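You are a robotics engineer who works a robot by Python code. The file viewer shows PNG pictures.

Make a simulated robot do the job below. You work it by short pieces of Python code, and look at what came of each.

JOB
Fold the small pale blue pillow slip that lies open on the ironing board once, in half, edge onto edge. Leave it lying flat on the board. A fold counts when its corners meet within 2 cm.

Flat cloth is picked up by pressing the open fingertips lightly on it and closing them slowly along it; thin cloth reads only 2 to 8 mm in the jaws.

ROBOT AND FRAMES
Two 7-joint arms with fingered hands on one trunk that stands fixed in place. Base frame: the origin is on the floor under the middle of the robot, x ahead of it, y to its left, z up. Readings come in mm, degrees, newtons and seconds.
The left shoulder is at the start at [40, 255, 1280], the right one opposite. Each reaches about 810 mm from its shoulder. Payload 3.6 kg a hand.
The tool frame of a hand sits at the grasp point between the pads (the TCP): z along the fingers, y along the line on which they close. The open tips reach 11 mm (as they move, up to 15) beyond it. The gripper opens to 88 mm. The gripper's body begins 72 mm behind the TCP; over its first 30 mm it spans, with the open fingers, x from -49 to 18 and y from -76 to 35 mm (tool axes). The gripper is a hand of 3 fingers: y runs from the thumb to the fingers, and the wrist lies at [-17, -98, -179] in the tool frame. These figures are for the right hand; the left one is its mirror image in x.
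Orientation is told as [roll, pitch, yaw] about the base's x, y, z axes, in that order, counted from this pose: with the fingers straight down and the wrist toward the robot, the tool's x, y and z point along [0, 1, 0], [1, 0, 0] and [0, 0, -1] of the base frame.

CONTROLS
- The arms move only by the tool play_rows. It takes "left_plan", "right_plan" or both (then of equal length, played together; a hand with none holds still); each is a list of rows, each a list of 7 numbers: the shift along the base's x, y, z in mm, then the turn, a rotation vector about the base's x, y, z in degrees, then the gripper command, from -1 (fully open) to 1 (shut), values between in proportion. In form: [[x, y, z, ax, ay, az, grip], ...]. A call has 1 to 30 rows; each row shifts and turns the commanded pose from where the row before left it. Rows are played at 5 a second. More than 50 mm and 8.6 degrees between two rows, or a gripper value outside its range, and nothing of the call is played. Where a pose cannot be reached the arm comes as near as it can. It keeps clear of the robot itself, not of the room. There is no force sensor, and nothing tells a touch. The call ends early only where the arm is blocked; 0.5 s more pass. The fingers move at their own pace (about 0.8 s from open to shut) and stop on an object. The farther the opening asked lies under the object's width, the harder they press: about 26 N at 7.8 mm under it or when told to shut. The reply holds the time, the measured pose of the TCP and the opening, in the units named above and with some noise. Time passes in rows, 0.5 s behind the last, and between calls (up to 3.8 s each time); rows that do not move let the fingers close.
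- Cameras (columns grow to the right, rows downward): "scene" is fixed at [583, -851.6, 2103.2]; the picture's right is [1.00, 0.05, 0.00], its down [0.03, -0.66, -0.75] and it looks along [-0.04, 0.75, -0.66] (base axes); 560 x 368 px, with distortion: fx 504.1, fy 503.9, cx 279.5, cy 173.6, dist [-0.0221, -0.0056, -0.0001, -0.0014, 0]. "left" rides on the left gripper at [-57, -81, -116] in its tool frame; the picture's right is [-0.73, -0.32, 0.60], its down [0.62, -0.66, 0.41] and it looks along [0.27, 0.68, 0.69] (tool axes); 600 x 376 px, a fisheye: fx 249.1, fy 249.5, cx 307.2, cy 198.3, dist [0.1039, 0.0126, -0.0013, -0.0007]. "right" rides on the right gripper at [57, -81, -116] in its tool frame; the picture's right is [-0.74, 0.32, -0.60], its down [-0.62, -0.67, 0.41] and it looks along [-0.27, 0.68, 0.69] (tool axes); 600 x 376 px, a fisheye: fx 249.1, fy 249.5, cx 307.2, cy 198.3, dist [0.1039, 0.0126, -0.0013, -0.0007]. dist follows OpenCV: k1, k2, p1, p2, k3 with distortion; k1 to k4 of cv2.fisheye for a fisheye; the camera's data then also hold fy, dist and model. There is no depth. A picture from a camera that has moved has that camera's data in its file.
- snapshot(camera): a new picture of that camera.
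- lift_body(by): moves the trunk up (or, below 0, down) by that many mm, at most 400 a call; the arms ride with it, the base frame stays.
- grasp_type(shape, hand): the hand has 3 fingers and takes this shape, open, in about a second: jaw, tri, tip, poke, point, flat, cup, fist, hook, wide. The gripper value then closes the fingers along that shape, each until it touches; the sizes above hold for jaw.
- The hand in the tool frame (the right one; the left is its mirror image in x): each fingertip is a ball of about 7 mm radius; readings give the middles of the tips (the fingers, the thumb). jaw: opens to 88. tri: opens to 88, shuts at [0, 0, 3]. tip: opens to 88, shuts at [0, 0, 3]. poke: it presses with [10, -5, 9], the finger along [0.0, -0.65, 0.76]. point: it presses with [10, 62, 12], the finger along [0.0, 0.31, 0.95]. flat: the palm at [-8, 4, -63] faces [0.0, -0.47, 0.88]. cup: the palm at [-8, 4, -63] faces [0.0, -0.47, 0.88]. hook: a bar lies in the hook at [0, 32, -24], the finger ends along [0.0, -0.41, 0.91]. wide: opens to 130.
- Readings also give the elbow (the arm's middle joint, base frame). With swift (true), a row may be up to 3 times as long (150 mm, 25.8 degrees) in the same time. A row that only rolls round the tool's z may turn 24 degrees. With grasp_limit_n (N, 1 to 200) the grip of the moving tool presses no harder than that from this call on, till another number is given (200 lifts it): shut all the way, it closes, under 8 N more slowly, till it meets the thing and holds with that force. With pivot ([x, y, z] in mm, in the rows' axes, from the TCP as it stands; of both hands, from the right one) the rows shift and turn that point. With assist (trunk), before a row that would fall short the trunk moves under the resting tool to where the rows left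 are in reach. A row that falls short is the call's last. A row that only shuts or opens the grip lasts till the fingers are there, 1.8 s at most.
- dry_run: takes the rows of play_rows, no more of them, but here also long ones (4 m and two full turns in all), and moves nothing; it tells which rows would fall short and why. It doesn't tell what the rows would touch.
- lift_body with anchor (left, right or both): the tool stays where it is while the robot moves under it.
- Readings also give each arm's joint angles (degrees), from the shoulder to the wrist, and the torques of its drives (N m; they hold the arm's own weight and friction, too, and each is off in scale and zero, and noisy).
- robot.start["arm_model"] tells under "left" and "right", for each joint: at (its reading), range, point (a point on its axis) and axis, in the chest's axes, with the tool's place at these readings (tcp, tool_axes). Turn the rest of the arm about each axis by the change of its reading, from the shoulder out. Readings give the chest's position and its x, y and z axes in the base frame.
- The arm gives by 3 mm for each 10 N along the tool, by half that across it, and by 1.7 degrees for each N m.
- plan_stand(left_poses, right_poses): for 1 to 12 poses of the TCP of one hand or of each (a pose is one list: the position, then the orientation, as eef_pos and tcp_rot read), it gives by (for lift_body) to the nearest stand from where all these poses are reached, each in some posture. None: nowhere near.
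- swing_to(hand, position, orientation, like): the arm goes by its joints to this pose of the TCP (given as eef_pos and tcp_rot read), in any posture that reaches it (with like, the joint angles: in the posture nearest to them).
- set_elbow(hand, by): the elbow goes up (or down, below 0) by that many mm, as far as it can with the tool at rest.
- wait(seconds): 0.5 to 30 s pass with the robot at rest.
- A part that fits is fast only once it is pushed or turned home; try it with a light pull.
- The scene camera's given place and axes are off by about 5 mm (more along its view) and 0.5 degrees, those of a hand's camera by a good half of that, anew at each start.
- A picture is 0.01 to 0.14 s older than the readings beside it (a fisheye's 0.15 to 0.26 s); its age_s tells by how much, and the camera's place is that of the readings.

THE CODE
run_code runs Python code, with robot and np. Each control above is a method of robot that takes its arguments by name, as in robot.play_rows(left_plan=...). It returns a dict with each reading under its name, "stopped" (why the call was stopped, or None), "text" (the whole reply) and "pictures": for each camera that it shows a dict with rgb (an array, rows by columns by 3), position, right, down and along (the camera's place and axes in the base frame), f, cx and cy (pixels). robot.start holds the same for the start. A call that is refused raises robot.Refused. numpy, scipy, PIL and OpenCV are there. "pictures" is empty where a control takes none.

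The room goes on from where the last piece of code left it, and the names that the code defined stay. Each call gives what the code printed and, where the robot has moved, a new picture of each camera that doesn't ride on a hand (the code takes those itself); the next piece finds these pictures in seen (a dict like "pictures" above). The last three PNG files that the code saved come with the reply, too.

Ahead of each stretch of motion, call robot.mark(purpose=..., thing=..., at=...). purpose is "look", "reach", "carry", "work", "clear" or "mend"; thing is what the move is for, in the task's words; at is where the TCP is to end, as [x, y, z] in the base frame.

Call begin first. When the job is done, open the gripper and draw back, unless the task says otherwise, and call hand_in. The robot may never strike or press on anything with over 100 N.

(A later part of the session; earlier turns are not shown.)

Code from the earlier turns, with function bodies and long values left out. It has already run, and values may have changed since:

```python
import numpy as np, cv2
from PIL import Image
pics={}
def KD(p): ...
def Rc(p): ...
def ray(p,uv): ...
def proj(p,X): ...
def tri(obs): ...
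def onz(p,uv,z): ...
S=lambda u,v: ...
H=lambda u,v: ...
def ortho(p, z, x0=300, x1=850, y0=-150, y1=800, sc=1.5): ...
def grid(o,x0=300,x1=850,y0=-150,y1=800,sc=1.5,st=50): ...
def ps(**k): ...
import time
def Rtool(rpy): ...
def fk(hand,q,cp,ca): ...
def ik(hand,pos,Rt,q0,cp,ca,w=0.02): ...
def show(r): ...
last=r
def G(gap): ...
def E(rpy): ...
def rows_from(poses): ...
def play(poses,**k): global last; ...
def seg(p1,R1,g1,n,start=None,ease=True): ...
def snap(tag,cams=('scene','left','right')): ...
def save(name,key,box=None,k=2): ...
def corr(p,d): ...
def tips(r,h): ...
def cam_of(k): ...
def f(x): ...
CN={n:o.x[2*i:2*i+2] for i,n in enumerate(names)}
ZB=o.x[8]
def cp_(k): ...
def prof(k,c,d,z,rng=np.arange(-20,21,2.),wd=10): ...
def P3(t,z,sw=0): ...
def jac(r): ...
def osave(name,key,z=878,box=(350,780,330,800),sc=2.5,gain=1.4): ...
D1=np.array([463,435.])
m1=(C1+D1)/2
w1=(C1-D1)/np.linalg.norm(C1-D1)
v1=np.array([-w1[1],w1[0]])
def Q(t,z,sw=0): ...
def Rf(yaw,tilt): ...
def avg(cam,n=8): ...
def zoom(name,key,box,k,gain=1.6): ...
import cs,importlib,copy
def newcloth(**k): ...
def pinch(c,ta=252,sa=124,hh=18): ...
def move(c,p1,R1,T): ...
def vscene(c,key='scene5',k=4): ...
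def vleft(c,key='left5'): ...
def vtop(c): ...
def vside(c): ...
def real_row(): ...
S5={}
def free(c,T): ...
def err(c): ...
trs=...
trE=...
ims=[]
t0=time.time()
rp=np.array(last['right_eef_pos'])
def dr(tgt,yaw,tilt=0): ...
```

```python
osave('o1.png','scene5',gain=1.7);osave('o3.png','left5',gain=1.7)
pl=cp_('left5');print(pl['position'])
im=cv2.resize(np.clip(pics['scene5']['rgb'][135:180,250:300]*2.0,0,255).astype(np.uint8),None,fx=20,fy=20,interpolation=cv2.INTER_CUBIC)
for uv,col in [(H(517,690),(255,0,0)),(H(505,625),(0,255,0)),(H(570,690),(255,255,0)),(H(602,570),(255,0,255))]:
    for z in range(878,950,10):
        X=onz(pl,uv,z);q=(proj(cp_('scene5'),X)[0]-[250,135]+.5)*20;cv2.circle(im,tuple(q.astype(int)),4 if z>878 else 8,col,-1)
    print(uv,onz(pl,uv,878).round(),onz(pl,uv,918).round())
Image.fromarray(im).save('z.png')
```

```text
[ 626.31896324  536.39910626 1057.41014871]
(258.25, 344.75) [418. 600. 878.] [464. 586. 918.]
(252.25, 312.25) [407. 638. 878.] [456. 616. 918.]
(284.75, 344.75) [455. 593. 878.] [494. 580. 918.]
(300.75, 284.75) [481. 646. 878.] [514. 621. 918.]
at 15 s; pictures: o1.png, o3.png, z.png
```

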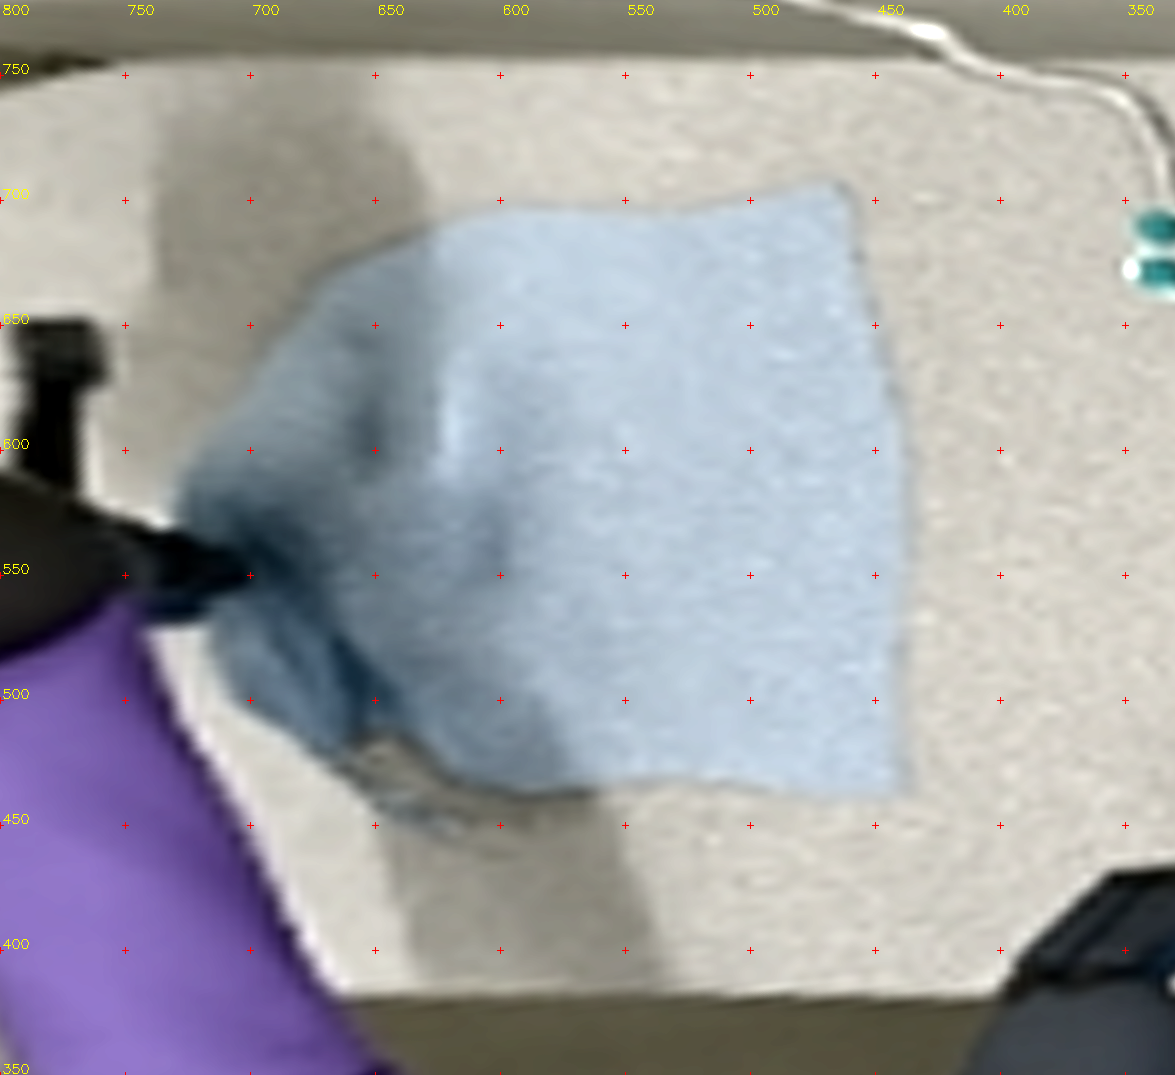

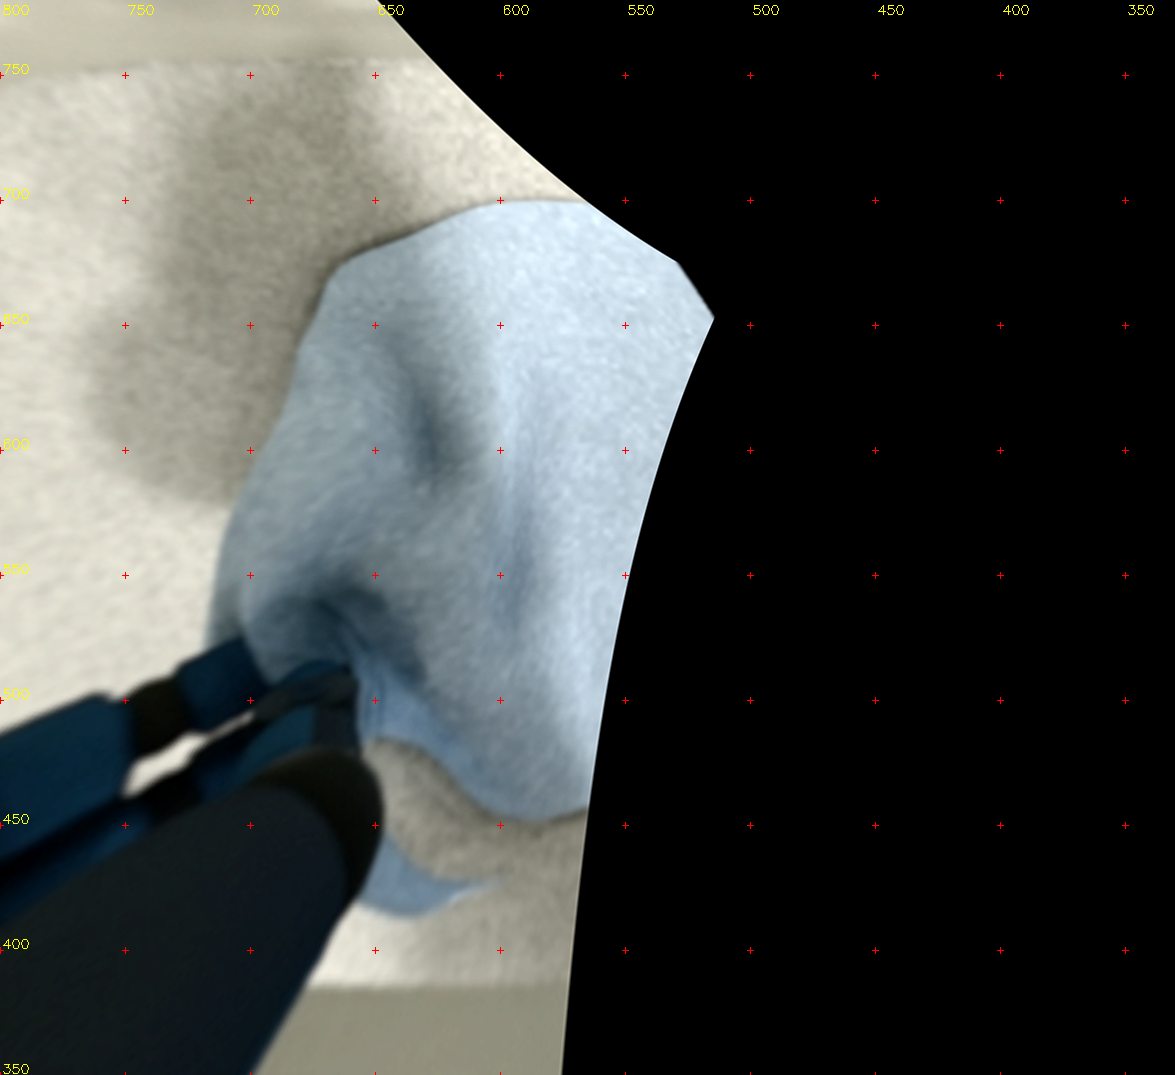

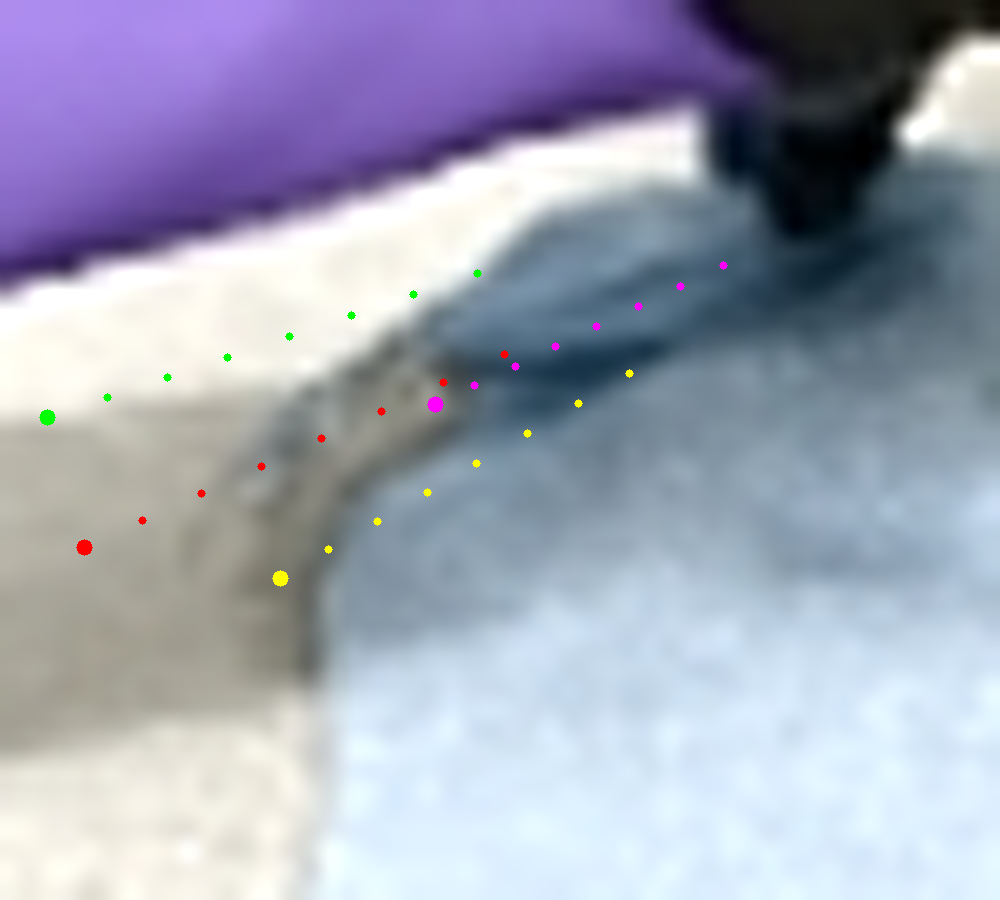

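```python
import pickle,subprocess,sys
def clothmask(key):
    im=cv2.GaussianBlur(pics[key]['rgb'].astype(float),(0,0),0.7);sm=im.sum(2)+1
    blue=(im[...,2]-im[...,0])/sm>0.03
    rob=(sm<(150 if key.startswith('left') else 130))|((im[...,0]-im[...,1])/sm>0.05)
    rob=cv2.dilate(rob.astype(np.uint8),np.ones((3,3)))>0
    return blue,rob
MK={};ims=[]
for k,box in [('left4',(200,60,600,376)),('left5',(200,60,600,376)),('scene4',(250,125,345,205)),('scene5',(250,125,345,205))]:
    b,r_=clothmask(k);ig=np.ones_like(b);ig[box[1]:box[3],box[0]:box[2]]=False;ig|=r_
    if k.startswith('left'):
        hm=np.zeros(b.shape,np.uint8);cv2.fillPoly(hm,[np.array([[190,130],[245,135],[305,190],[328,218],[310,235],[322,262],[298,280],[270,298],[190,265]])],1);ig|=hm>0
    MK[k]=(b,ig,{kk:v for kk,v in cp_(k).items() if kk!='rgb'})
    v=np.dstack([ig*120,b*255,b*255]).astype(np.uint8)[box[1]:box[3],box[0]:box[2]];ims.append(cv2.resize(v,(400,316),interpolation=cv2.INTER_NEAREST))
Image.fromarray(np.hstack(ims)).save('m.png')
# rest outline from the first pictures: offsets of each edge from its chord
def edge_off(keys,a,b_,n=13):
    d=(CN[b_]-CN[a]);d/=np.linalg.norm(d);nr=np.array([-d[1],d[0]]);out=[0]
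    for t in np.linspace(0,1,n)[1:-1]:
        out.append(prof(keys,CN[a]+(CN[b_]-CN[a])*t,nr,ZB,np.arange(-30,31,2.),wd=4))
    return np.array(out+[0])
OFF={e:edge_off('scene2' if e in('BC','DC') else 'scene1',e[0],e[1]) for e in ['DA','AB','BC','DC']}
print({k:v.round() for k,v in OFF.items()})
```

```text
{'DA': array([  0.,  -1.,  -7., -13., -16., -15., -15., -18., -19., -18., -13.,
        -4.,   0.]), 'AB': array([  0.,  -3.,  -5.,  -5.,  -4.,  -3.,  -4.,  -6.,  -8., -10.,  -9.,
        -5.,   0.]), 'BC': array([ 0.,  1.,  2.,  4.,  8., 13., 16., 11.,  5., -1., -2., -1.,  0.]), 'DC': array([  0.,   0.,  -1.,  -4.,  -7., -11., -14., -14., -12.,  -9.,  -5.,
        -2.,   0.])}
at 15 s; pictures: m.png
```

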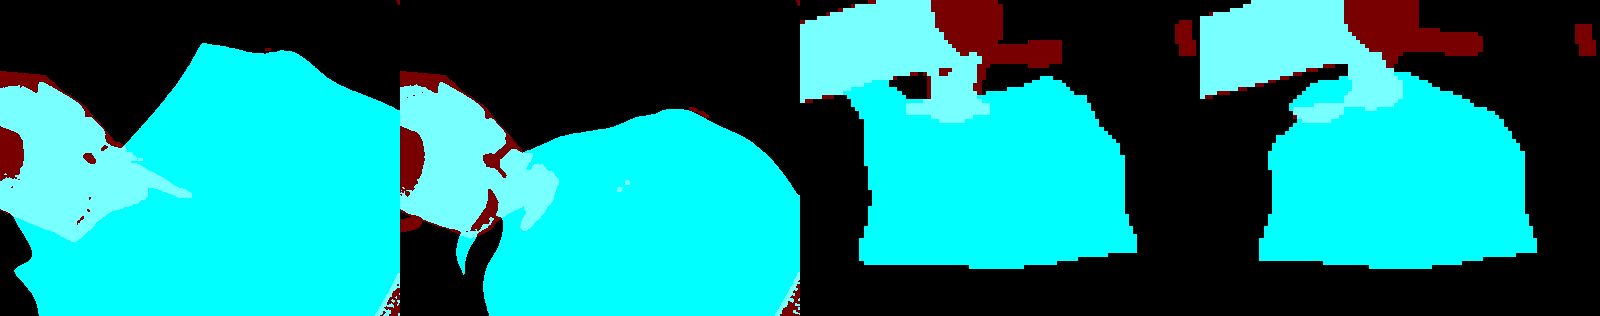

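```python
pickle.dump(dict(MK=MK,OFF=OFF,D1=D1,w1=w1,v1=v1,m1=m1),open('dat.pk','wb'))
src=open('cs.py').read()
src=src.replace("W=248,L=298,th=3.6):","W=246,L=298,th=3.6,OFF=None):").replace("S.uv=S.uv+J\n","""a,b=S.uv[:,0]/W,S.uv[:,1]/L
        if OFF is not None:
            J[(a==0)|(a==1)|(b==0)|(b==1)]*=0.3
            ip=lambda e,t:np.interp(t,np.linspace(0,1,13),OFF[e])
            J[:,0]+=-(1-a)*ip('DA',b)+a*ip('BC',1-b);J[:,1]+=(1-b)*ip('DC',a)+b*ip('AB',a)
        S.uv=S.uv+J
""")
open('cs.py','w').write(src);importlib.reload(cs)
open('hp.py','w').write('''
import os
os.environ['OMP_NUM_THREADS']='1';os.environ['OPENBLAS_NUM_THREADS']='1'
import numpy as np,cv2,pickle,cs,copy
from scipy.spatial.transform import Rotation as Rot
globals().update(pickle.load(open('dat.pk','rb')))
Z0=876.;R0=np.array([[0,1,0],[1,0,0],[0,0,-1.]]).T
def E(rpy): return Rot.from_euler('xyz',rpy,degrees=True)
def Rf(yaw,tilt,roll=0): return E([0,0,yaw])*E([0,tilt,0])*E([roll,0,0])
def Q(t,z,sw=0): return np.r_[m1+v1*t+w1*sw,z]
def proj(p,X):
    D=p['dist'];c=(X-p['position'])@np.stack([p['right'],p['down'],p['along']],1);r=np.hypot(c[:,0],c[:,1])
    if p['model']=='fisheye':
        th=np.arctan2(r,c[:,2]);s=th*(1+D[0]*th**2+D[1]*th**4)/r
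    else: s=(1+D[0]*(r/c[:,2])**2)/c[:,2]
    return np.c_[p['f']*c[:,0]*s+p['cx'],p['fy']*c[:,1]*s+p['cy']]
def score(c,k):
    b,ig,p=MK[k];uv=(proj(p,c.x+[0,0,Z0+1.5])*4).round().astype(np.int32);m=np.zeros(b.shape,np.uint8)
    for t in c.T: cv2.fillConvexPoly(m,uv[t],1,8,2)
    return (((m>0)!=b)&~ig).sum()*(1.0 if k[0]=='l' else 16)/1000
def move(c,p1,R1,T):
    n=max(1,int(T/0.01));rv=(R1*c.R.inv()).as_rotvec();p0,Ra=c.p,c.R
    for i in range(n):
        a=(i+1)/n;R=(Rot.from_rotvec(rv*a)*Ra).as_matrix()@R0;p=p0+(np.array(p1)-p0)*a-[0,0,Z0]+c.loc@R.T
        c.step([(c.b[j],p[j],1.0) for j in range(len(c.b))])
    c.p,c.R=np.array(p1,float),R1
def free(c,T):
    for i in range(int(T/0.01)): c.step()
def build(k):
    c=cs.Cloth(k['nx'],k['ny'],k['c'],diag=k['diag'],om=k['om'],mu=k['mu'],muc=k['mu'],jit=k['jit'],seed=k['seed'],OFF=OFF)
    c.x=np.c_[D1+c.uv[:,:1]*w1+c.uv[:,1:]*v1,np.zeros(c.N)]
    i=np.linalg.norm(c.uv-[k['sa'],k['ta']],axis=1).argmin();sv,ta=c.uv[i];hh=k['hh'];sa=k['s0'];sk=k['sk']
    b=[c.bary((sv,ta)),c.bary((sa+sk,ta-hh)),c.bary((sa-10-sk,ta+hh)),c.bary((sa+10-sk,ta+hh))]
    dx=np.clip(sa-sv,-hh,hh)
    loc=np.array([[sa-sv,4,-hh+3],[-sk,2.2,3],[10+sk,5.8,3],[-10+sk,5.8,3.]])
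    p0=np.array([c.at(q) for q in b]);c.p,c.R=np.array([538.5,655.7,891.6]),E([0,0,103.4])
    p1=c.p-[0,0,Z0]+loc@(c.R.as_matrix()@R0).T;n=60
    for i in range(n):
        a=(i+1)/n;p=p0+(p1-p0)*a;p[:,2]=p0[:,2]+(p1-p0)[:,2]*np.sqrt(1-(1-a)**2)
        c.step([(b[j],p[j],1.0) for j in range(4)])
    c.b,c.loc=b,loc;move(c,c.p,c.R,0.15);s=[score(c,'left4'),score(c,'scene4')];c.x4=c.x.copy()
    move(c,Q(203,912,-18),Rf(102,0),0.4);move(c,Q(175,956,-10),Rf(100,-8),0.8);move(c,c.p,c.R,0.3)
    s+=[score(c,'left5'),score(c,'scene5'),np.linalg.norm(c.x[c.corn[0]]+[0,0,Z0]-[450,590,905])/15]
    return c,s
if __name__=='__main__':
    import sys,time
    rg=np.random.default_rng(int(sys.argv[1]));t0=time.time()
    while time.time()-t0<float(sys.argv[2]):
        nx,ny=[(7,8),(7,9),(8,9),(8,10),(9,10),(9,11),(10,12)][rg.integers(7)]
        k=dict(nx=nx,ny=ny,c=rg.uniform(3,32),diag=int(rg.choice([0,1,1,2])),om=np.exp(rg.uniform(np.log(70),np.log(500))),mu=rg.uniform(.4,1.1),jit=rg.uniform(0,4),seed=int(rg.integers(1e6)),sa=rg.uniform(110,145),ta=rg.uniform(238,262),hh=rg.uniform(8,22),s0=rg.uniform(115,132),sk=rg.uniform(-8,8))
        try:
            c,s=build(k);open('fit%s.txt'%sys.argv[1],'a').write(repr(([round(float(v),2) for v in s],{a:(float(v) if isinstance(v,float) else v) for a,v in k.items()}))+'\\n')
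        except Exception as e: print(e)
''')
procs=[subprocess.Popen([sys.executable,'hp.py',str(i),'1200']) for i in (1,2)]
time.sleep(100);print(open('fit1.txt').read()[:1500])
```

```text
Traceback (most recent call last):
  File "code25", line 11, in <module>
    open('cs.py','w').write(src);importlib.reload(cs)
                                 ~~~~~~~~~~~~~~~~^^^^
ImportError: module cs not in sys.modules
at 15 s; pictures: none, as the robot has not moved
```

```python
open('hp.py','w').write('''
import os
os.environ['OMP_NUM_THREADS']='1';os.environ['OPENBLAS_NUM_THREADS']='1'
import numpy as np,cv2,pickle,cs,copy
from scipy.spatial.transform import Rotation as Rot
globals().update(pickle.load(open('dat.pk','rb')))
Z0=876.;R0=np.array([[0,1,0],[1,0,0],[0,0,-1.]]).T
def E(rpy): return Rot.from_euler('xyz',rpy,degrees=True)
def Rf(yaw,tilt,roll=0): return E([0,0,yaw])*E([0,tilt,0])*E([roll,0,0])
def Q(t,z,sw=0): return np.r_[m1+v1*t+w1*sw,z]
def proj(p,X):
    D=p['dist'];c=(X-p['position'])@np.stack([p['right'],p['down'],p['along']],1);r=np.hypot(c[:,0],c[:,1])
    if p['model']=='fisheye':
        th=np.arctan2(r,c[:,2]);s=th*(1+D[0]*th**2+D[1]*th**4)/r
    else: s=(1+D[0]*(r/c[:,2])**2)/c[:,2]
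    return np.c_[p['f']*c[:,0]*s+p['cx'],p['fy']*c[:,1]*s+p['cy']]
def score(c,k):
    b,ig,p=MK[k];uv=(proj(p,c.x+[0,0,Z0+1.5])*4).round().astype(np.int32);m=np.zeros(b.shape,np.uint8)
    for t in c.T: cv2.fillConvexPoly(m,uv[t],1,8,2)
    return (((m>0)!=b)&~ig).sum()*(1.0 if k[0]=='l' else 16)/1000
def move(c,p1,R1,T):
    n=max(1,int(T/0.01));rv=(R1*c.R.inv()).as_rotvec();p0,Ra=c.p,c.R
    for i in range(n):
        a=(i+1)/n;R=(Rot.from_rotvec(rv*a)*Ra).as_matrix()@R0;p=p0+(np.array(p1)-p0)*a-[0,0,Z0]+c.loc@R.T
        c.step([(c.b[j],p[j],1.0) for j in range(len(c.b))])
    c.p,c.R=np.array(p1,float),R1
def free(c,T):
    for i in range(int(T/0.01)): c.step()
def mk(k): return cs.Cloth(k['nx'],k['ny'],k['c'],diag=k['diag'],om=k['om'],mu=k['mu'],muc=k['mu'],jit=k['jit'],seed=k['seed'],OFF=OFF)
def build(k):
    c=mk(k)
    c.x=np.c_[D1+c.uv[:,:1]*w1+c.uv[:,1:]*v1,np.zeros(c.N)]
    i=np.linalg.norm(c.uv-[k['sa'],k['ta']],axis=1).argmin();sv,ta=c.uv[i];hh=k['hh'];sa=k['s0'];sk=k['sk']
    b=[c.bary((sv,ta)),c.bary((sa+sk,ta-hh)),c.bary((sa-10-sk,ta+hh)),c.bary((sa+10-sk,ta+hh))]
    loc=np.array([[sa-sv,4,-hh+3],[-sk,2.2,3],[10+sk,5.8,3],[-10+sk,5.8,3.]])
    p0=np.array([c.at(q) for q in b]);c.p,c.R=np.array([538.5,655.7,891.6]),E([0,0,103.4])
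    p1=c.p-[0,0,Z0]+loc@(c.R.as_matrix()@R0).T;n=60
    for i in range(n):
        a=(i+1)/n;p=p0+(p1-p0)*a;p[:,2]=p0[:,2]+(p1-p0)[:,2]*np.sqrt(1-(1-a)**2)
        c.step([(b[j],p[j],1.0) for j in range(4)])
    c.b,c.loc=b,loc;move(c,c.p,c.R,0.15);s=[score(c,'left4'),score(c,'scene4')];c.x4=c.x.copy()
    move(c,Q(203,912,-18),Rf(102,0),0.4);move(c,Q(175,956,-10),Rf(100,-8),0.8);move(c,c.p,c.R,0.3)
    s+=[score(c,'left5'),score(c,'scene5'),np.linalg.norm(c.x[c.corn[0]]+[0,0,Z0]-[450,590,905])/15]
    return c,s
if __name__=='__main__':
    import sys,time
    rg=np.random.default_rng(int(sys.argv[1]));t0=time.time()
    while time.time()-t0<float(sys.argv[2]):
        nx,ny=[(7,8),(7,9),(8,9),(8,10),(9,10),(9,11),(10,12)][rg.integers(7)]
        k=dict(nx=nx,ny=ny,c=rg.uniform(3,32),diag=int(rg.choice([0,1,1,2])),om=np.exp(rg.uniform(np.log(70),np.log(500))),mu=rg.uniform(.4,1.1),jit=rg.uniform(0,4),seed=int(rg.integers(1e6)),sa=rg.uniform(110,145),ta=rg.uniform(238,262),hh=rg.uniform(8,22),s0=rg.uniform(115,132),sk=rg.uniform(-8,8))
        try:
            c,s=build(k);open('fit%s.txt'%sys.argv[1],'a').write(repr(([round(float(v),2) for v in s],{a:(float(v) if isinstance(v,float) else v) for a,v in k.items()}))+'\\n')
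        except Exception as e: print(e)
''')
import subprocess,sys
for i in (1,2): subprocess.Popen([sys.executable,'hp.py',str(i),'900'],stdout=open('log%d'%i,'w'),stderr=subprocess.STDOUT)
time.sleep(60);print(open('log1').read());print(open('fit1.txt').read()[:1200])
```

```text
([7.13, 6.35, 5.26, 8.05, 3.42], {'nx': 8, 'ny': 10, 'c': 30.563447193452124, 'diag': 1, 'om': 92.93769384615278, 'mu': 1.0640546129960708, 'jit': 1.2473258080419418, 'seed': 869025, 'sa': 138.96959078371546, 'ta': 247.82077927285988, 'hh': 15.694311627422833, 's0': 115.46850492513217, 'sk': 4.056209738796905})
([3.6, 13.9, 2.02, 11.79, 7.12], {'nx': 8, 'ny': 9, 'c': 18.606156083359068, 'diag': 2, 'om': 329.84902579752134, 'mu': 0.6122363805041515, 'jit': 1.813991557922606, 'seed': 329731, 'sa': 114.69145940365077, 'ta': 247.6747116747311, 'hh': 10.848373369466096, 's0': 119.45932678751144, 'sk': 4.005834762080841})
([6.81, 6.16, 8.65, 7.7, 7.38], {'nx': 7, 'ny': 8, 'c': 17.070538258517416, 'diag': 1, 'om': 481.4176840496273, 'mu': 1.073160035564651, 'jit': 2.8991597630941346, 'seed': 293146, 'sa': 119.69119214158798, 'ta': 241.85564821060305, 'hh': 21.578955785025855, 's0': 123.77316595431394, 'sk': -6.146150200467675})
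([5.37, 5.79, 5.27, 7.63, 1.01], {'nx': 8, 'ny': 10, 'c': 21.08120291058751, 'diag': 1, 'om': 233.62772115672718, 'mu': 1.042108393353632, 'jit': 0.15837150665681143, 'seed': 776683, 'sa': 128.50062421410075, 'ta': 249.0240611892497, 'hh': 8.872894108098258, 's0':
at 15 s; pictures: none, as the robot has not moved
```

```python
time.sleep(100)
def fits():
    L_=[eval(l) for f_ in ('fit1.txt','fit2.txt') for l in open(f_)]
    return sorted(L_,key=lambda t:sum(t[0]))
F=fits();print(len(F))
for s_,k in F[:12]: print(s_,{a:round(v,1) for a,v in k.items() if a!='seed'})
```

```text
92
[3.96, 5.26, 2.1, 6.98, 3.38] {'nx': 8, 'ny': 9, 'c': 7.6, 'diag': 1, 'om': 129.4, 'mu': 0.7, 'jit': 2.2, 'sa': 142.4, 'ta': 238.0, 'hh': 10.3, 's0': 127.2, 'sk': -1.7}
[4.53, 6.05, 2.45, 5.41, 4.79] {'nx': 8, 'ny': 9, 'c': 5.6, 'diag': 1, 'om': 94.1, 'mu': 0.4, 'jit': 2.5, 'sa': 118.5, 'ta': 250.6, 'hh': 13.9, 's0': 126.2, 'sk': 6.9}
[4.3, 5.86, 5.24, 8.24, 1.1] {'nx': 9, 'ny': 10, 'c': 16.1, 'diag': 1, 'om': 459.7, 'mu': 1.1, 'jit': 3.2, 'sa': 139.6, 'ta': 260.5, 'hh': 8.3, 's0': 117.0, 'sk': -2.2}
[5.37, 5.79, 5.27, 7.63, 1.01] {'nx': 8, 'ny': 10, 'c': 21.1, 'diag': 1, 'om': 233.6, 'mu': 1.0, 'jit': 0.2, 'sa': 128.5, 'ta': 249.0, 'hh': 8.9, 's0': 125.9, 'sk': 5.6}
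[3.53, 5.12, 2.81, 6.35, 8.14] {'nx': 8, 'ny': 10, 'c': 3.7, 'diag': 1, 'om': 82.9, 'mu': 0.7, 'jit': 0.5, 'sa': 139.8, 'ta': 242.2, 'hh': 19.2, 's0': 132.0, 'sk': -7.4}
[4.64, 6.1, 3.21, 7.42, 5.22] {'nx': 8, 'ny': 9, 'c': 11.3, 'diag': 1, 'om': 167.2, 'mu': 0.5, 'jit': 3.6, 'sa': 110.6, 'ta': 245.3, 'hh': 22.0, 's0': 119.5, 'sk': 5.6}
[5.09, 5.98, 2.74, 7.42, 5.62] {'nx': 9, 'ny': 10, 'c': 8.6, 'diag': 1, 'om': 123.6, 'mu': 0.5, 'jit': 0.0, 'sa': 141.7, 'ta': 254.1, 'hh': 10.9, 's0': 119.4, 'sk': -0.6}
[4.98, 6.18, 2.71, 5.57, 7.52] {'nx': 8, 'ny': 9, 'c': 9.9, 'diag': 1, 'om': 96.9, 'mu': 0.5, 'jit': 3.3, 'sa': 123.3, 'ta': 247.4, 'hh': 18.2, 's0': 125.3, 'sk': 6.7}
[3.76, 5.63, 3.57, 6.61, 7.49] {'nx': 8, 'ny': 10, 'c': 16.6, 'diag': 1, 'om': 129.2, 'mu': 1.0, 'jit': 0.8, 'sa': 131.6, 'ta': 253.5, 'hh': 17.6, 's0': 127.7, 'sk': 6.1}
[3.89, 5.78, 4.42, 6.93, 6.29] {'nx': 9, 'ny': 11, 'c': 7.4, 'diag': 1, 'om': 261.0, 'mu': 0.7, 'jit': 2.5, 'sa': 143.9, 'ta': 254.4, 'hh': 13.5, 's0': 118.2, 'sk': -2.5}
[4.46, 6.16, 3.11, 5.33, 8.64] {'nx': 8, 'ny': 10, 'c': 4.7, 'diag': 2, 'om': 105.6, 'mu': 0.8, 'jit': 3.1, 'sa': 116.5, 'ta': 249.0, 'hh': 17.4, 's0': 130.4, 'sk': 5.9}
[6.33, 6.37, 4.41, 7.06, 3.69] {'nx': 9, 'ny': 11, 'c': 19.6, 'diag': 1, 'om': 90.7, 'mu': 0.9, 'jit': 2.2, 'sa': 142.1, 'ta': 258.5, 'hh': 11.1, 's0': 117.8, 'sk': 6.6}
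at 15 s; pictures: none, as the robot has not moved
```

```python
time.sleep(280);print(len(fits()))
```

```text
248
at 15 s; pictures: none, as the robot has not moved
```

```python
time.sleep(280);F=fits();print(len(F))
for s_,k in F[:15]: print(s_,{a:round(v,1) for a,v in k.items() if a!='seed'})
```

```text
404
[4.1, 5.68, 3.58, 5.62, 2.02] {'nx': 9, 'ny': 11, 'c': 11.2, 'diag': 1, 'om': 136.2, 'mu': 1.1, 'jit': 3.3, 'sa': 137.8, 'ta': 261.2, 'hh': 13.8, 's0': 130.9, 'sk': 0.7}
[3.8, 5.28, 2.31, 6.4, 3.79] {'nx': 9, 'ny': 10, 'c': 8.9, 'diag': 1, 'om': 126.9, 'mu': 0.7, 'jit': 3.2, 'sa': 111.4, 'ta': 249.6, 'hh': 10.6, 's0': 129.5, 'sk': 6.2}
[3.96, 5.26, 2.1, 6.98, 3.38] {'nx': 8, 'ny': 9, 'c': 7.6, 'diag': 1, 'om': 129.4, 'mu': 0.7, 'jit': 2.2, 'sa': 142.4, 'ta': 238.0, 'hh': 10.3, 's0': 127.2, 'sk': -1.7}
[4.53, 6.05, 2.45, 5.41, 4.79] {'nx': 8, 'ny': 9, 'c': 5.6, 'diag': 1, 'om': 94.1, 'mu': 0.4, 'jit': 2.5, 'sa': 118.5, 'ta': 250.6, 'hh': 13.9, 's0': 126.2, 'sk': 6.9}
[2.49, 6.75, 5.03, 6.66, 2.37] {'nx': 10, 'ny': 12, 'c': 6.4, 'diag': 2, 'om': 347.2, 'mu': 0.6, 'jit': 1.8, 'sa': 130.6, 'ta': 250.0, 'hh': 18.2, 's0': 122.3, 'sk': 4.6}
[5.46, 6.11, 2.94, 6.3, 3.12] {'nx': 8, 'ny': 9, 'c': 4.6, 'diag': 1, 'om': 106.1, 'mu': 0.7, 'jit': 2.1, 'sa': 118.9, 'ta': 260.5, 'hh': 15.9, 's0': 117.2, 'sk': 4.6}
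[4.71, 5.3, 3.03, 7.17, 4.02] {'nx': 9, 'ny': 10, 'c': 19.8, 'diag': 1, 'om': 251.8, 'mu': 0.9, 'jit': 2.8, 'sa': 112.7, 'ta': 252.5, 'hh': 10.8, 's0': 121.8, 'sk': 6.0}
[4.27, 5.74, 2.12, 6.43, 5.95] {'nx': 9, 'ny': 10, 'c': 18.0, 'diag': 1, 'om': 108.8, 'mu': 0.5, 'jit': 3.6, 'sa': 118.9, 'ta': 249.4, 'hh': 12.1, 's0': 124.4, 'sk': -5.2}
[4.38, 5.7, 2.47, 5.73, 6.25] {'nx': 9, 'ny': 11, 'c': 18.3, 'diag': 1, 'om': 106.7, 'mu': 0.6, 'jit': 3.0, 'sa': 122.5, 'ta': 256.2, 'hh': 8.7, 's0': 131.2, 'sk': -4.7}
[3.88, 5.12, 4.59, 6.98, 4.01] {'nx': 10, 'ny': 12, 'c': 6.8, 'diag': 1, 'om': 171.8, 'mu': 1.1, 'jit': 2.4, 'sa': 144.7, 'ta': 259.2, 'hh': 22.0, 's0': 131.2, 'sk': 2.7}
[4.13, 5.38, 2.26, 5.6, 7.23] {'nx': 8, 'ny': 9, 'c': 9.6, 'diag': 1, 'om': 111.1, 'mu': 1.0, 'jit': 2.8, 'sa': 139.5, 'ta': 250.6, 'hh': 13.5, 's0': 126.7, 'sk': 1.7}
[4.3, 5.86, 5.24, 8.24, 1.1] {'nx': 9, 'ny': 10, 'c': 16.1, 'diag': 1, 'om': 459.7, 'mu': 1.1, 'jit': 3.2, 'sa': 139.6, 'ta': 260.5, 'hh': 8.3, 's0': 117.0, 'sk': -2.2}
[4.06, 5.58, 3.18, 7.66, 4.34] {'nx': 8, 'ny': 9, 'c': 22.1, 'diag': 1, 'om': 175.7, 'mu': 0.4, 'jit': 2.7, 'sa': 140.3, 'ta': 258.6, 'hh': 20.2, 's0': 118.3, 'sk': 7.7}
[4.26, 5.81, 2.57, 6.61, 5.73] {'nx': 8, 'ny': 10, 'c': 17.4, 'diag': 1, 'om': 105.1, 'mu': 0.7, 'jit': 3.5, 'sa': 127.6, 'ta': 260.3, 'hh': 11.3, 's0': 127.3, 'sk': -0.3}
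[5.37, 5.79, 5.27, 7.63, 1.01] {'nx': 8, 'ny': 10, 'c': 21.1, 'diag': 1, 'om': 233.6, 'mu': 1.0, 'jit': 0.2, 'sa': 128.5, 'ta': 249.0, 'hh': 8.9, 's0': 125.9, 'sk': 5.6}
at 15 s; pictures: none, as the robot has not moved
```

```python
time.sleep(120)
import hp,cs,copy
F=fits();ENS=[hp.build(k)[0] for s_,k in F[:6]]
ims=[real_row()[:, :1140]];ims[0]=np.hstack([ims[0],np.zeros((320,760,3),np.uint8)])
for c0 in ENS[:5]:
    c=copy.deepcopy(c0);c.x=c0.x4;row=[vleft(c,'left4'),vscene(c0),vleft(c0)]
    c=copy.deepcopy(c0)
    for p,R,T in [(Q(120,960),Rf(97,-20),0.8),(Q(45,905),Rf(97,-30),1)]: hp.move(c,p,R,T)
    hp.free(c,0.7);row.append(vtop(c))
    c=copy.deepcopy(c0)
    for p,R,T in [(Q(235,950,-15),Rf(100,-8),0.8),(Q(245,900,-15),Rf(100,0),0.8)]: hp.move(c,p,R,T)
    hp.free(c,0.7);row.append(vtop(c));ims.append(np.hstack(row))
Image.fromarray(np.vstack(ims)).save('sim.png')
```

```text
at 15 s; pictures: sim.png
```

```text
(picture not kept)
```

```python
open('two.py','w').write('''
from hp import *
def dirv(a): return np.array([np.cos(np.radians(a)),np.sin(np.radians(a))])
class Hand: pass
def att(H,p,R):
    X=p-[0,0,Z0]+H.loc@(R.as_matrix()@R0).T;return [(H.b[j],X[j],1.0) for j in range(len(H.b))]
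def mv(c,hs,tg,T):
    n=max(1,int(T/0.01));rv=[(R*H.R.inv()).as_rotvec() for H,(p,R) in zip(hs,tg)]
    for i in range(n):
        a=(i+1)/n;a=.5*a+.5*a*a*(3-2*a)
        c.step(sum([att(H,H.p+(p-H.p)*a,Rot.from_rotvec(r*a)*H.R) for H,(p,R),r in zip(hs,tg,rv)],[]))
    for H,(p,R) in zip(hs,tg): H.p,H.R=np.array(p,float),R
def grab(c,apex,dl,beta,hh,others=()):
    # apex: material point; dl: material direction (deg) from tail to body
    d=dirv(dl);s=dirv(dl+90);H=Hand();apex=np.array(apex,float)
    H.b=[c.bary(apex),c.bary(apex+hh*d),c.bary(apex-hh*d+6*s),c.bary(apex-hh*d-6*s)]
    p0=np.array([c.at(q) for q in H.b]);H.R=E([0,0,beta+dl]);H.p=np.r_[p0[0,:2]+14*dirv(beta+dl),892]
    H.loc=np.array([[0,0,3-hh],[0,2,3],[6,-2,3],[-6,-2,3.]]);p1=np.array([a[1] for a in att(H,H.p,H.R)])
    for i in range(50):
        a=(i+1)/50;p=p0+(p1-p0)*a;p[:,2]=p0[:,2]+(p1-p0)[:,2]*np.sqrt(1-(1-a)**2)
        c.step([(H.b[j],p[j],1.0) for j in range(4)]+sum([att(o,o.p,o.R) for o in others],[]))
    return H
def vt(c): return cs.draw(c,lambda x:np.c_[560-x[:,1],700-x[:,0]]*0.8,lambda x:-x[:,2],(380,320))
def vs(c,beta): 
    e,n=dirv(beta),dirv(beta+90);return cs.draw(c,lambda x:np.c_[190-(x[:,:2]-[520,300])@n,310-x[:,2]],lambda x:x[:,:2]@e,(380,320))
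def vf(c,beta): 
    e,n=dirv(beta),dirv(beta+90);return cs.draw(c,lambda x:np.c_[190+(x[:,:2]-[520,300])@e,310-x[:,2]],lambda x:x[:,:2]@n,(380,320))
def prep(k,dR=30):
    c,_=build(k)
    for p,R,T in [(Q(235,950,-15),Rf(100,-8),0.8),(Q(245,900,-15),Rf(100,0),0.8)]: move(c,p,R,T)
    free(c,0.4)
    b=[c.bary(q) for q in [(25,22),(128,12),(128,32)]];p0=np.array([c.at(q) for q in b]);D0=c.x[c.corn[3]].copy();e=c.x[c.corn[2]]-D0;b0=np.degrees(np.arctan2(e[1],e[0]))
    for i in range(200):
        a=(i+1)/200;p=D0+(np.array([465,205,0])-D0)*a+E([0,0,(45-b0)*a]).apply(p0-D0);p[:,2]=0;c.step([(b[j],p[j],3.0) for j in range(3)])
    free(c,0.2);im=[vt(c)]
    cw=c.W/(c.nx-1);cl=c.L/(c.ny-1)
    Hr=grab(c,np.array([cw*.62,cl*.38]),dR,45,13);Hl=grab(c,[c.W-18,cl],90,45,14,[Hr]);im.append(vt(c))
    return c,[Hr,Hl],im
''')
import two
t0=time.time();PRE=[two.prep(k) for s_,k in F[:5]];print(time.time()-t0)
def run2(pre,beta=62,path=None):
    c,hs,im=copy.deepcopy(pre);m0=(hs[0].p+hs[1].p)/2;off=[h.p-m0 for h in hs];Rs=[h.R for h in hs];Rz=E([0,0,beta-45]);n=np.r_[two.dirv(beta+90),0]
    mE=np.r_[np.array([520,160])+123*two.dirv(beta),0]
    def go(t,z,T): two.mv(c,hs,[(mE+n*t+[0,0,z]+Rz.apply(o),Rz*R) for o,R in zip(off,Rs)],T)
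    for i,(t,z,T,v) in enumerate(path):
        go(t,z,T)
        for ch in v: im.append({'t':lambda:two.vt(c),'s':lambda:two.vs(c,beta),'f':lambda:two.vf(c,beta)}[ch]())
    return c,hs,im
path=[(110,1080,1.2,''),(-10,1185,1.2,''),(-10,1185,0.5,'f'),(15,1150,0.6,''),(150,1020,1.5,'s'),(85,985,0.7,''),(45,900,0.9,'t')]
ims=[]
for pre in PRE:
    c,hs,im=run2(pre,path=path);hp.free(c,0.6);im=im[1:]+[two.vt(c)];ims.append(np.hstack(im));print(err(c))
Image.fromarray(np.vstack(ims)).save('sim.png')
```

```text
69.44310355186462
(np.float64(47.0), np.float64(46.0))
(np.float64(39.0), np.float64(44.0))
(np.float64(7.0), np.float64(15.0))
(np.float64(31.0), np.float64(39.0))
(np.float64(87.0), np.float64(51.0))
at 15 s; pictures: sim.png
```

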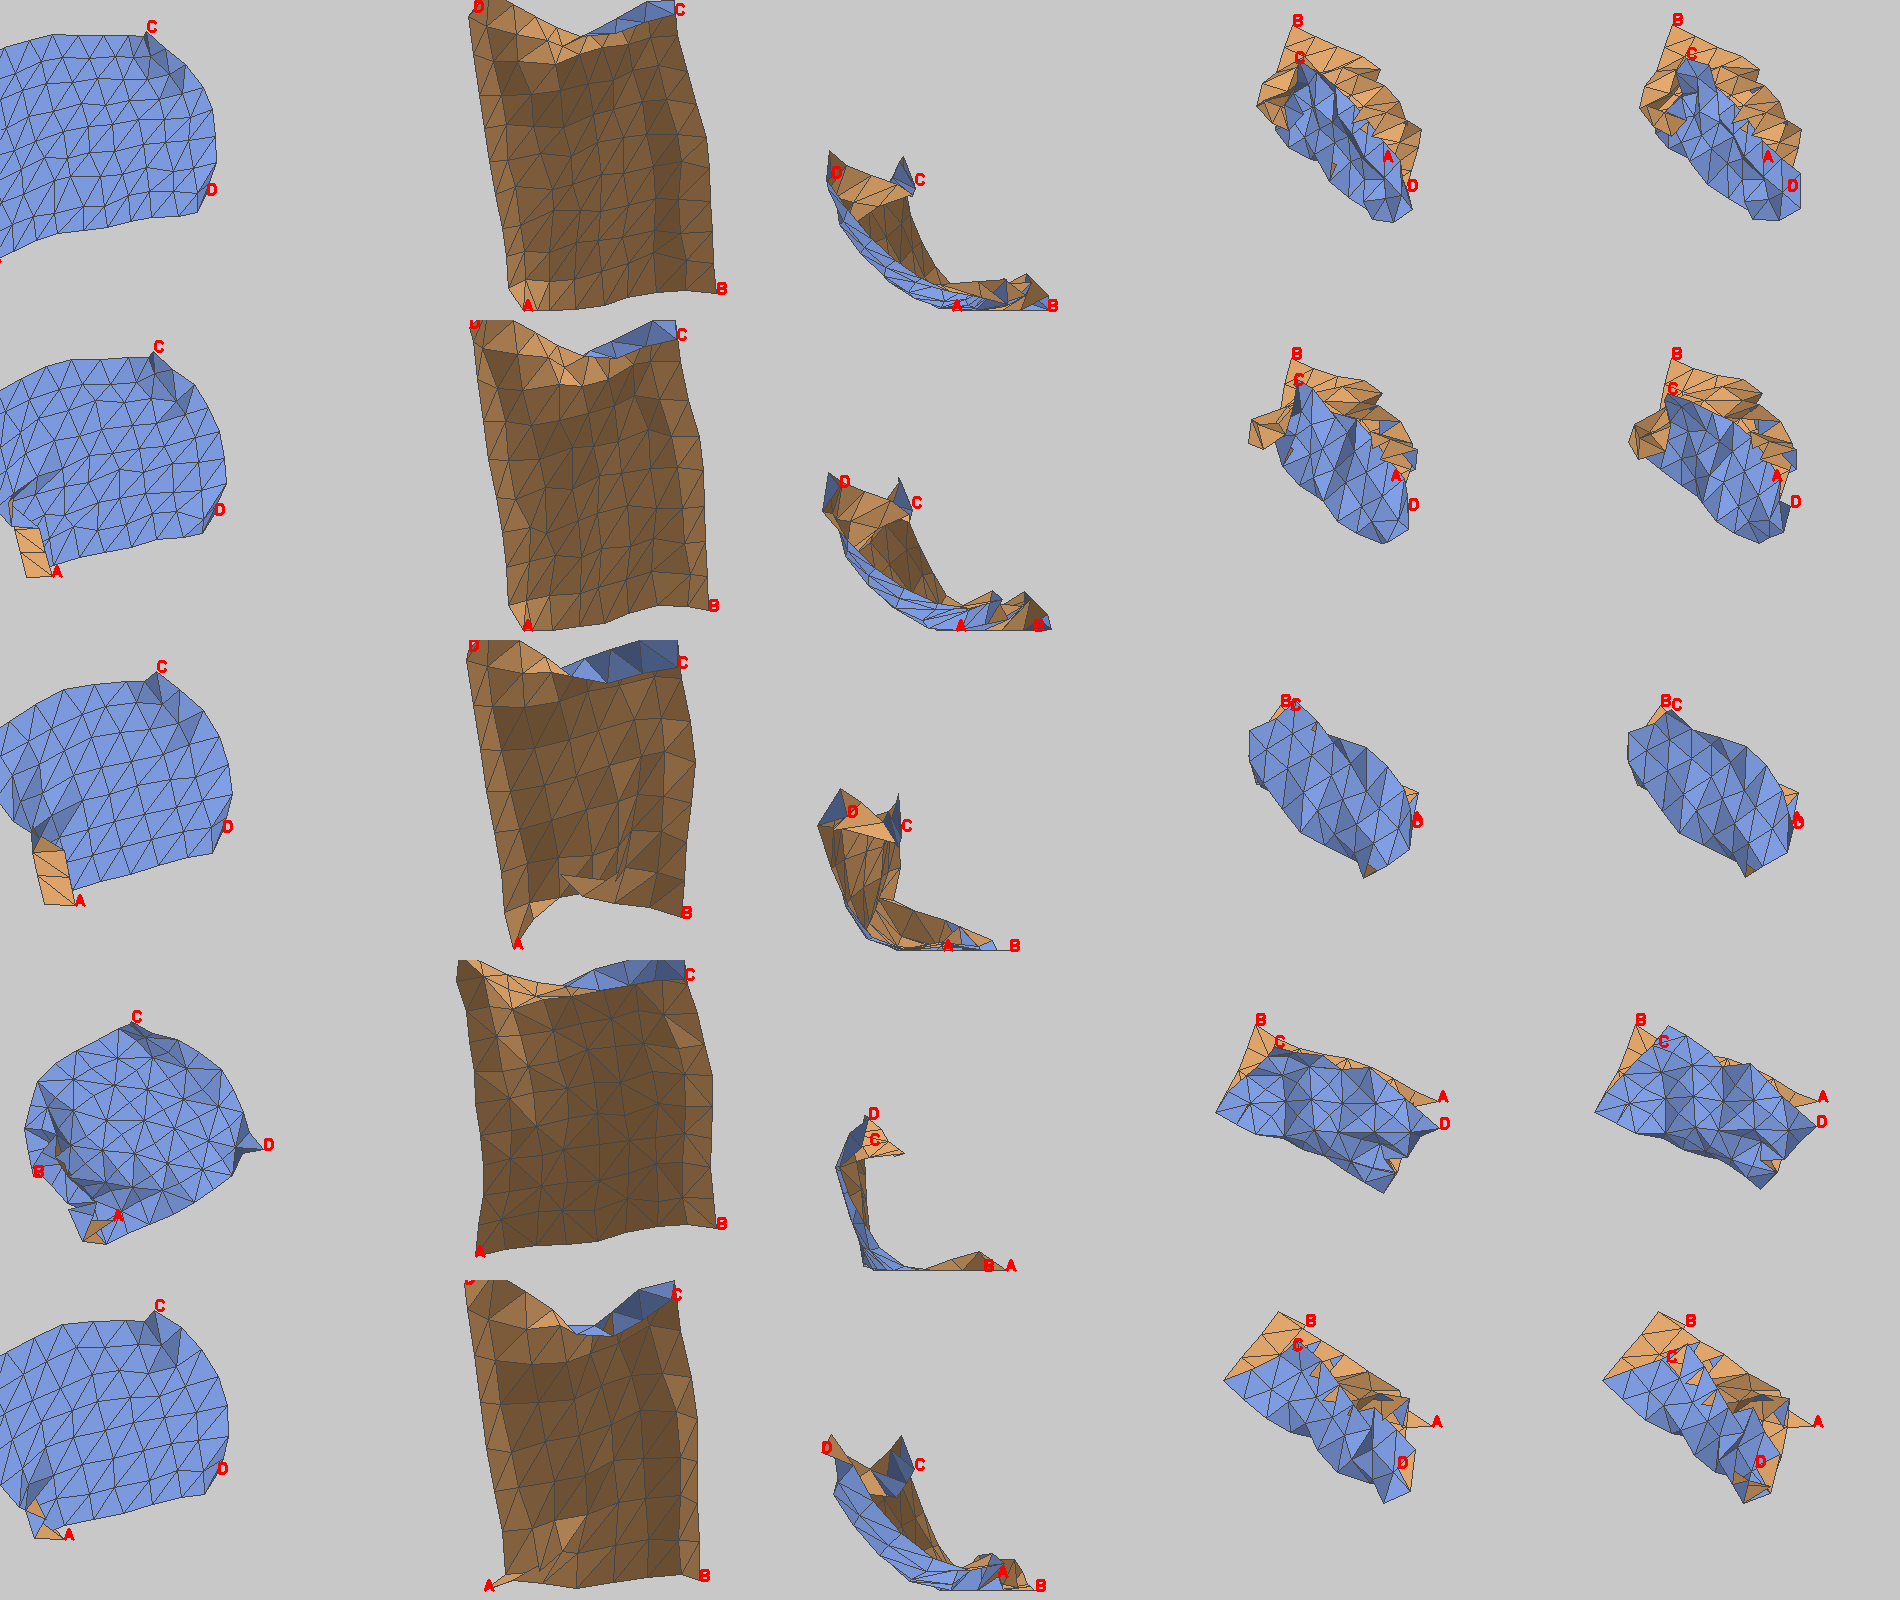

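```python
def run2(pre,beta=62,path=None,spread=20):
    c,hs,im=copy.deepcopy(pre);m0=(hs[0].p+hs[1].p)/2;Rs=[h.R for h in hs];Rz=E([0,0,beta-45]);n=np.r_[two.dirv(beta+90),0];e=np.r_[two.dirv(beta),0]
    d=np.linalg.norm(hs[0].p-hs[1].p);off=[-e*(d+spread)/2-n*8,e*(d+spread)/2]
    mE=np.r_[np.array([520,160])+123*two.dirv(beta),0];im=[]
    def go(t,z,T): two.mv(c,hs,[(mE+n*t+[0,0,z]+o,Rz*R) for o,R in zip(off,Rs)],T)
    for i,(t,z,T,v) in enumerate(path):
        go(t,z,T)
        for ch in v: im.append({'t':lambda:two.vt(c),'s':lambda:two.vs(c,beta),'f':lambda:two.vf(c,beta)}[ch]())
    print('d',round(d),end=' ')
    return c,hs,im
path=[(110,1080,1.0,''),(-10,1205,1.0,''),(-10,1205,0.5,'f'),(15,1160,0.6,''),(155,1020,1.5,'st'),(85,985,0.7,''),(35,900,0.9,'t')]
ims=[]
for pre in PRE:
    c,hs,im=run2(pre,path=path,spread=32);hp.free(c,0.6);im=im+[two.vt(c)];ims.append(np.hstack(im));print(err(c))
Image.fromarray(np.vstack(ims)).save('sim.png')
```

```text
Traceback (most recent call last):
  File "code32", line 15, in <module>
    c,hs,im=run2(pre,path=path,spread=32);hp.free(c,0.6);im=im+[two.vt(c)];ims.append(np.hstack(im));print(err(c))
            ~~~~^^^^^^^^^^^^^^^^^^^^^^^^^
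  File "code32", line 8, in run2
    go(t,z,T)
    ~~^^^^^^^
  File "code32", line 6, in go
    def go(t,z,T): two.mv(c,hs,[(mE+n*t+[0,0,z]+o,Rz*R) for o,R in zip(off,Rs)],T)
                   ~~~~~~^^^^^^^^^^^^^^^^^^^^^^^^^^^^^^^^^^^^^^^^^^^^^^^^^^^^^^^^^
ValueError: cannot reshape array of size 0 into shape (0,newaxis)
at 15 s; pictures: none, as the robot has not moved
```

```python
src=open('cs.py').read().replace(".reshape(len(I),-1)",".reshape(len(I),3*I.shape[1])").replace("Hm+=np.bincount(iC","Hm=Hm+np.bincount(iC");open('cs.py','w').write(src)
ns={};exec(src,ns)
for pre in PRE: type(pre[0]).step=ns['Cloth'].step
cs.Cloth.step=ns['Cloth'].step
ims=[]
for pre in PRE:
    c,hs,im=run2(pre,path=path,spread=32);hp.free(c,0.6);im=im+[two.vt(c)];ims.append(np.hstack(im));print(err(c))
Image.fromarray(np.vstack(ims)).save('sim.png')
```

```text
d 196 (np.float64(28.0), np.float64(48.0))
d 197 (np.float64(33.0), np.float64(37.0))
d 195 (np.float64(26.0), np.float64(5.0))
d 198 (np.float64(15.0), np.float64(15.0))
d 194 (np.float64(70.0), np.float64(47.0))
at 15 s; pictures: sim.png
```

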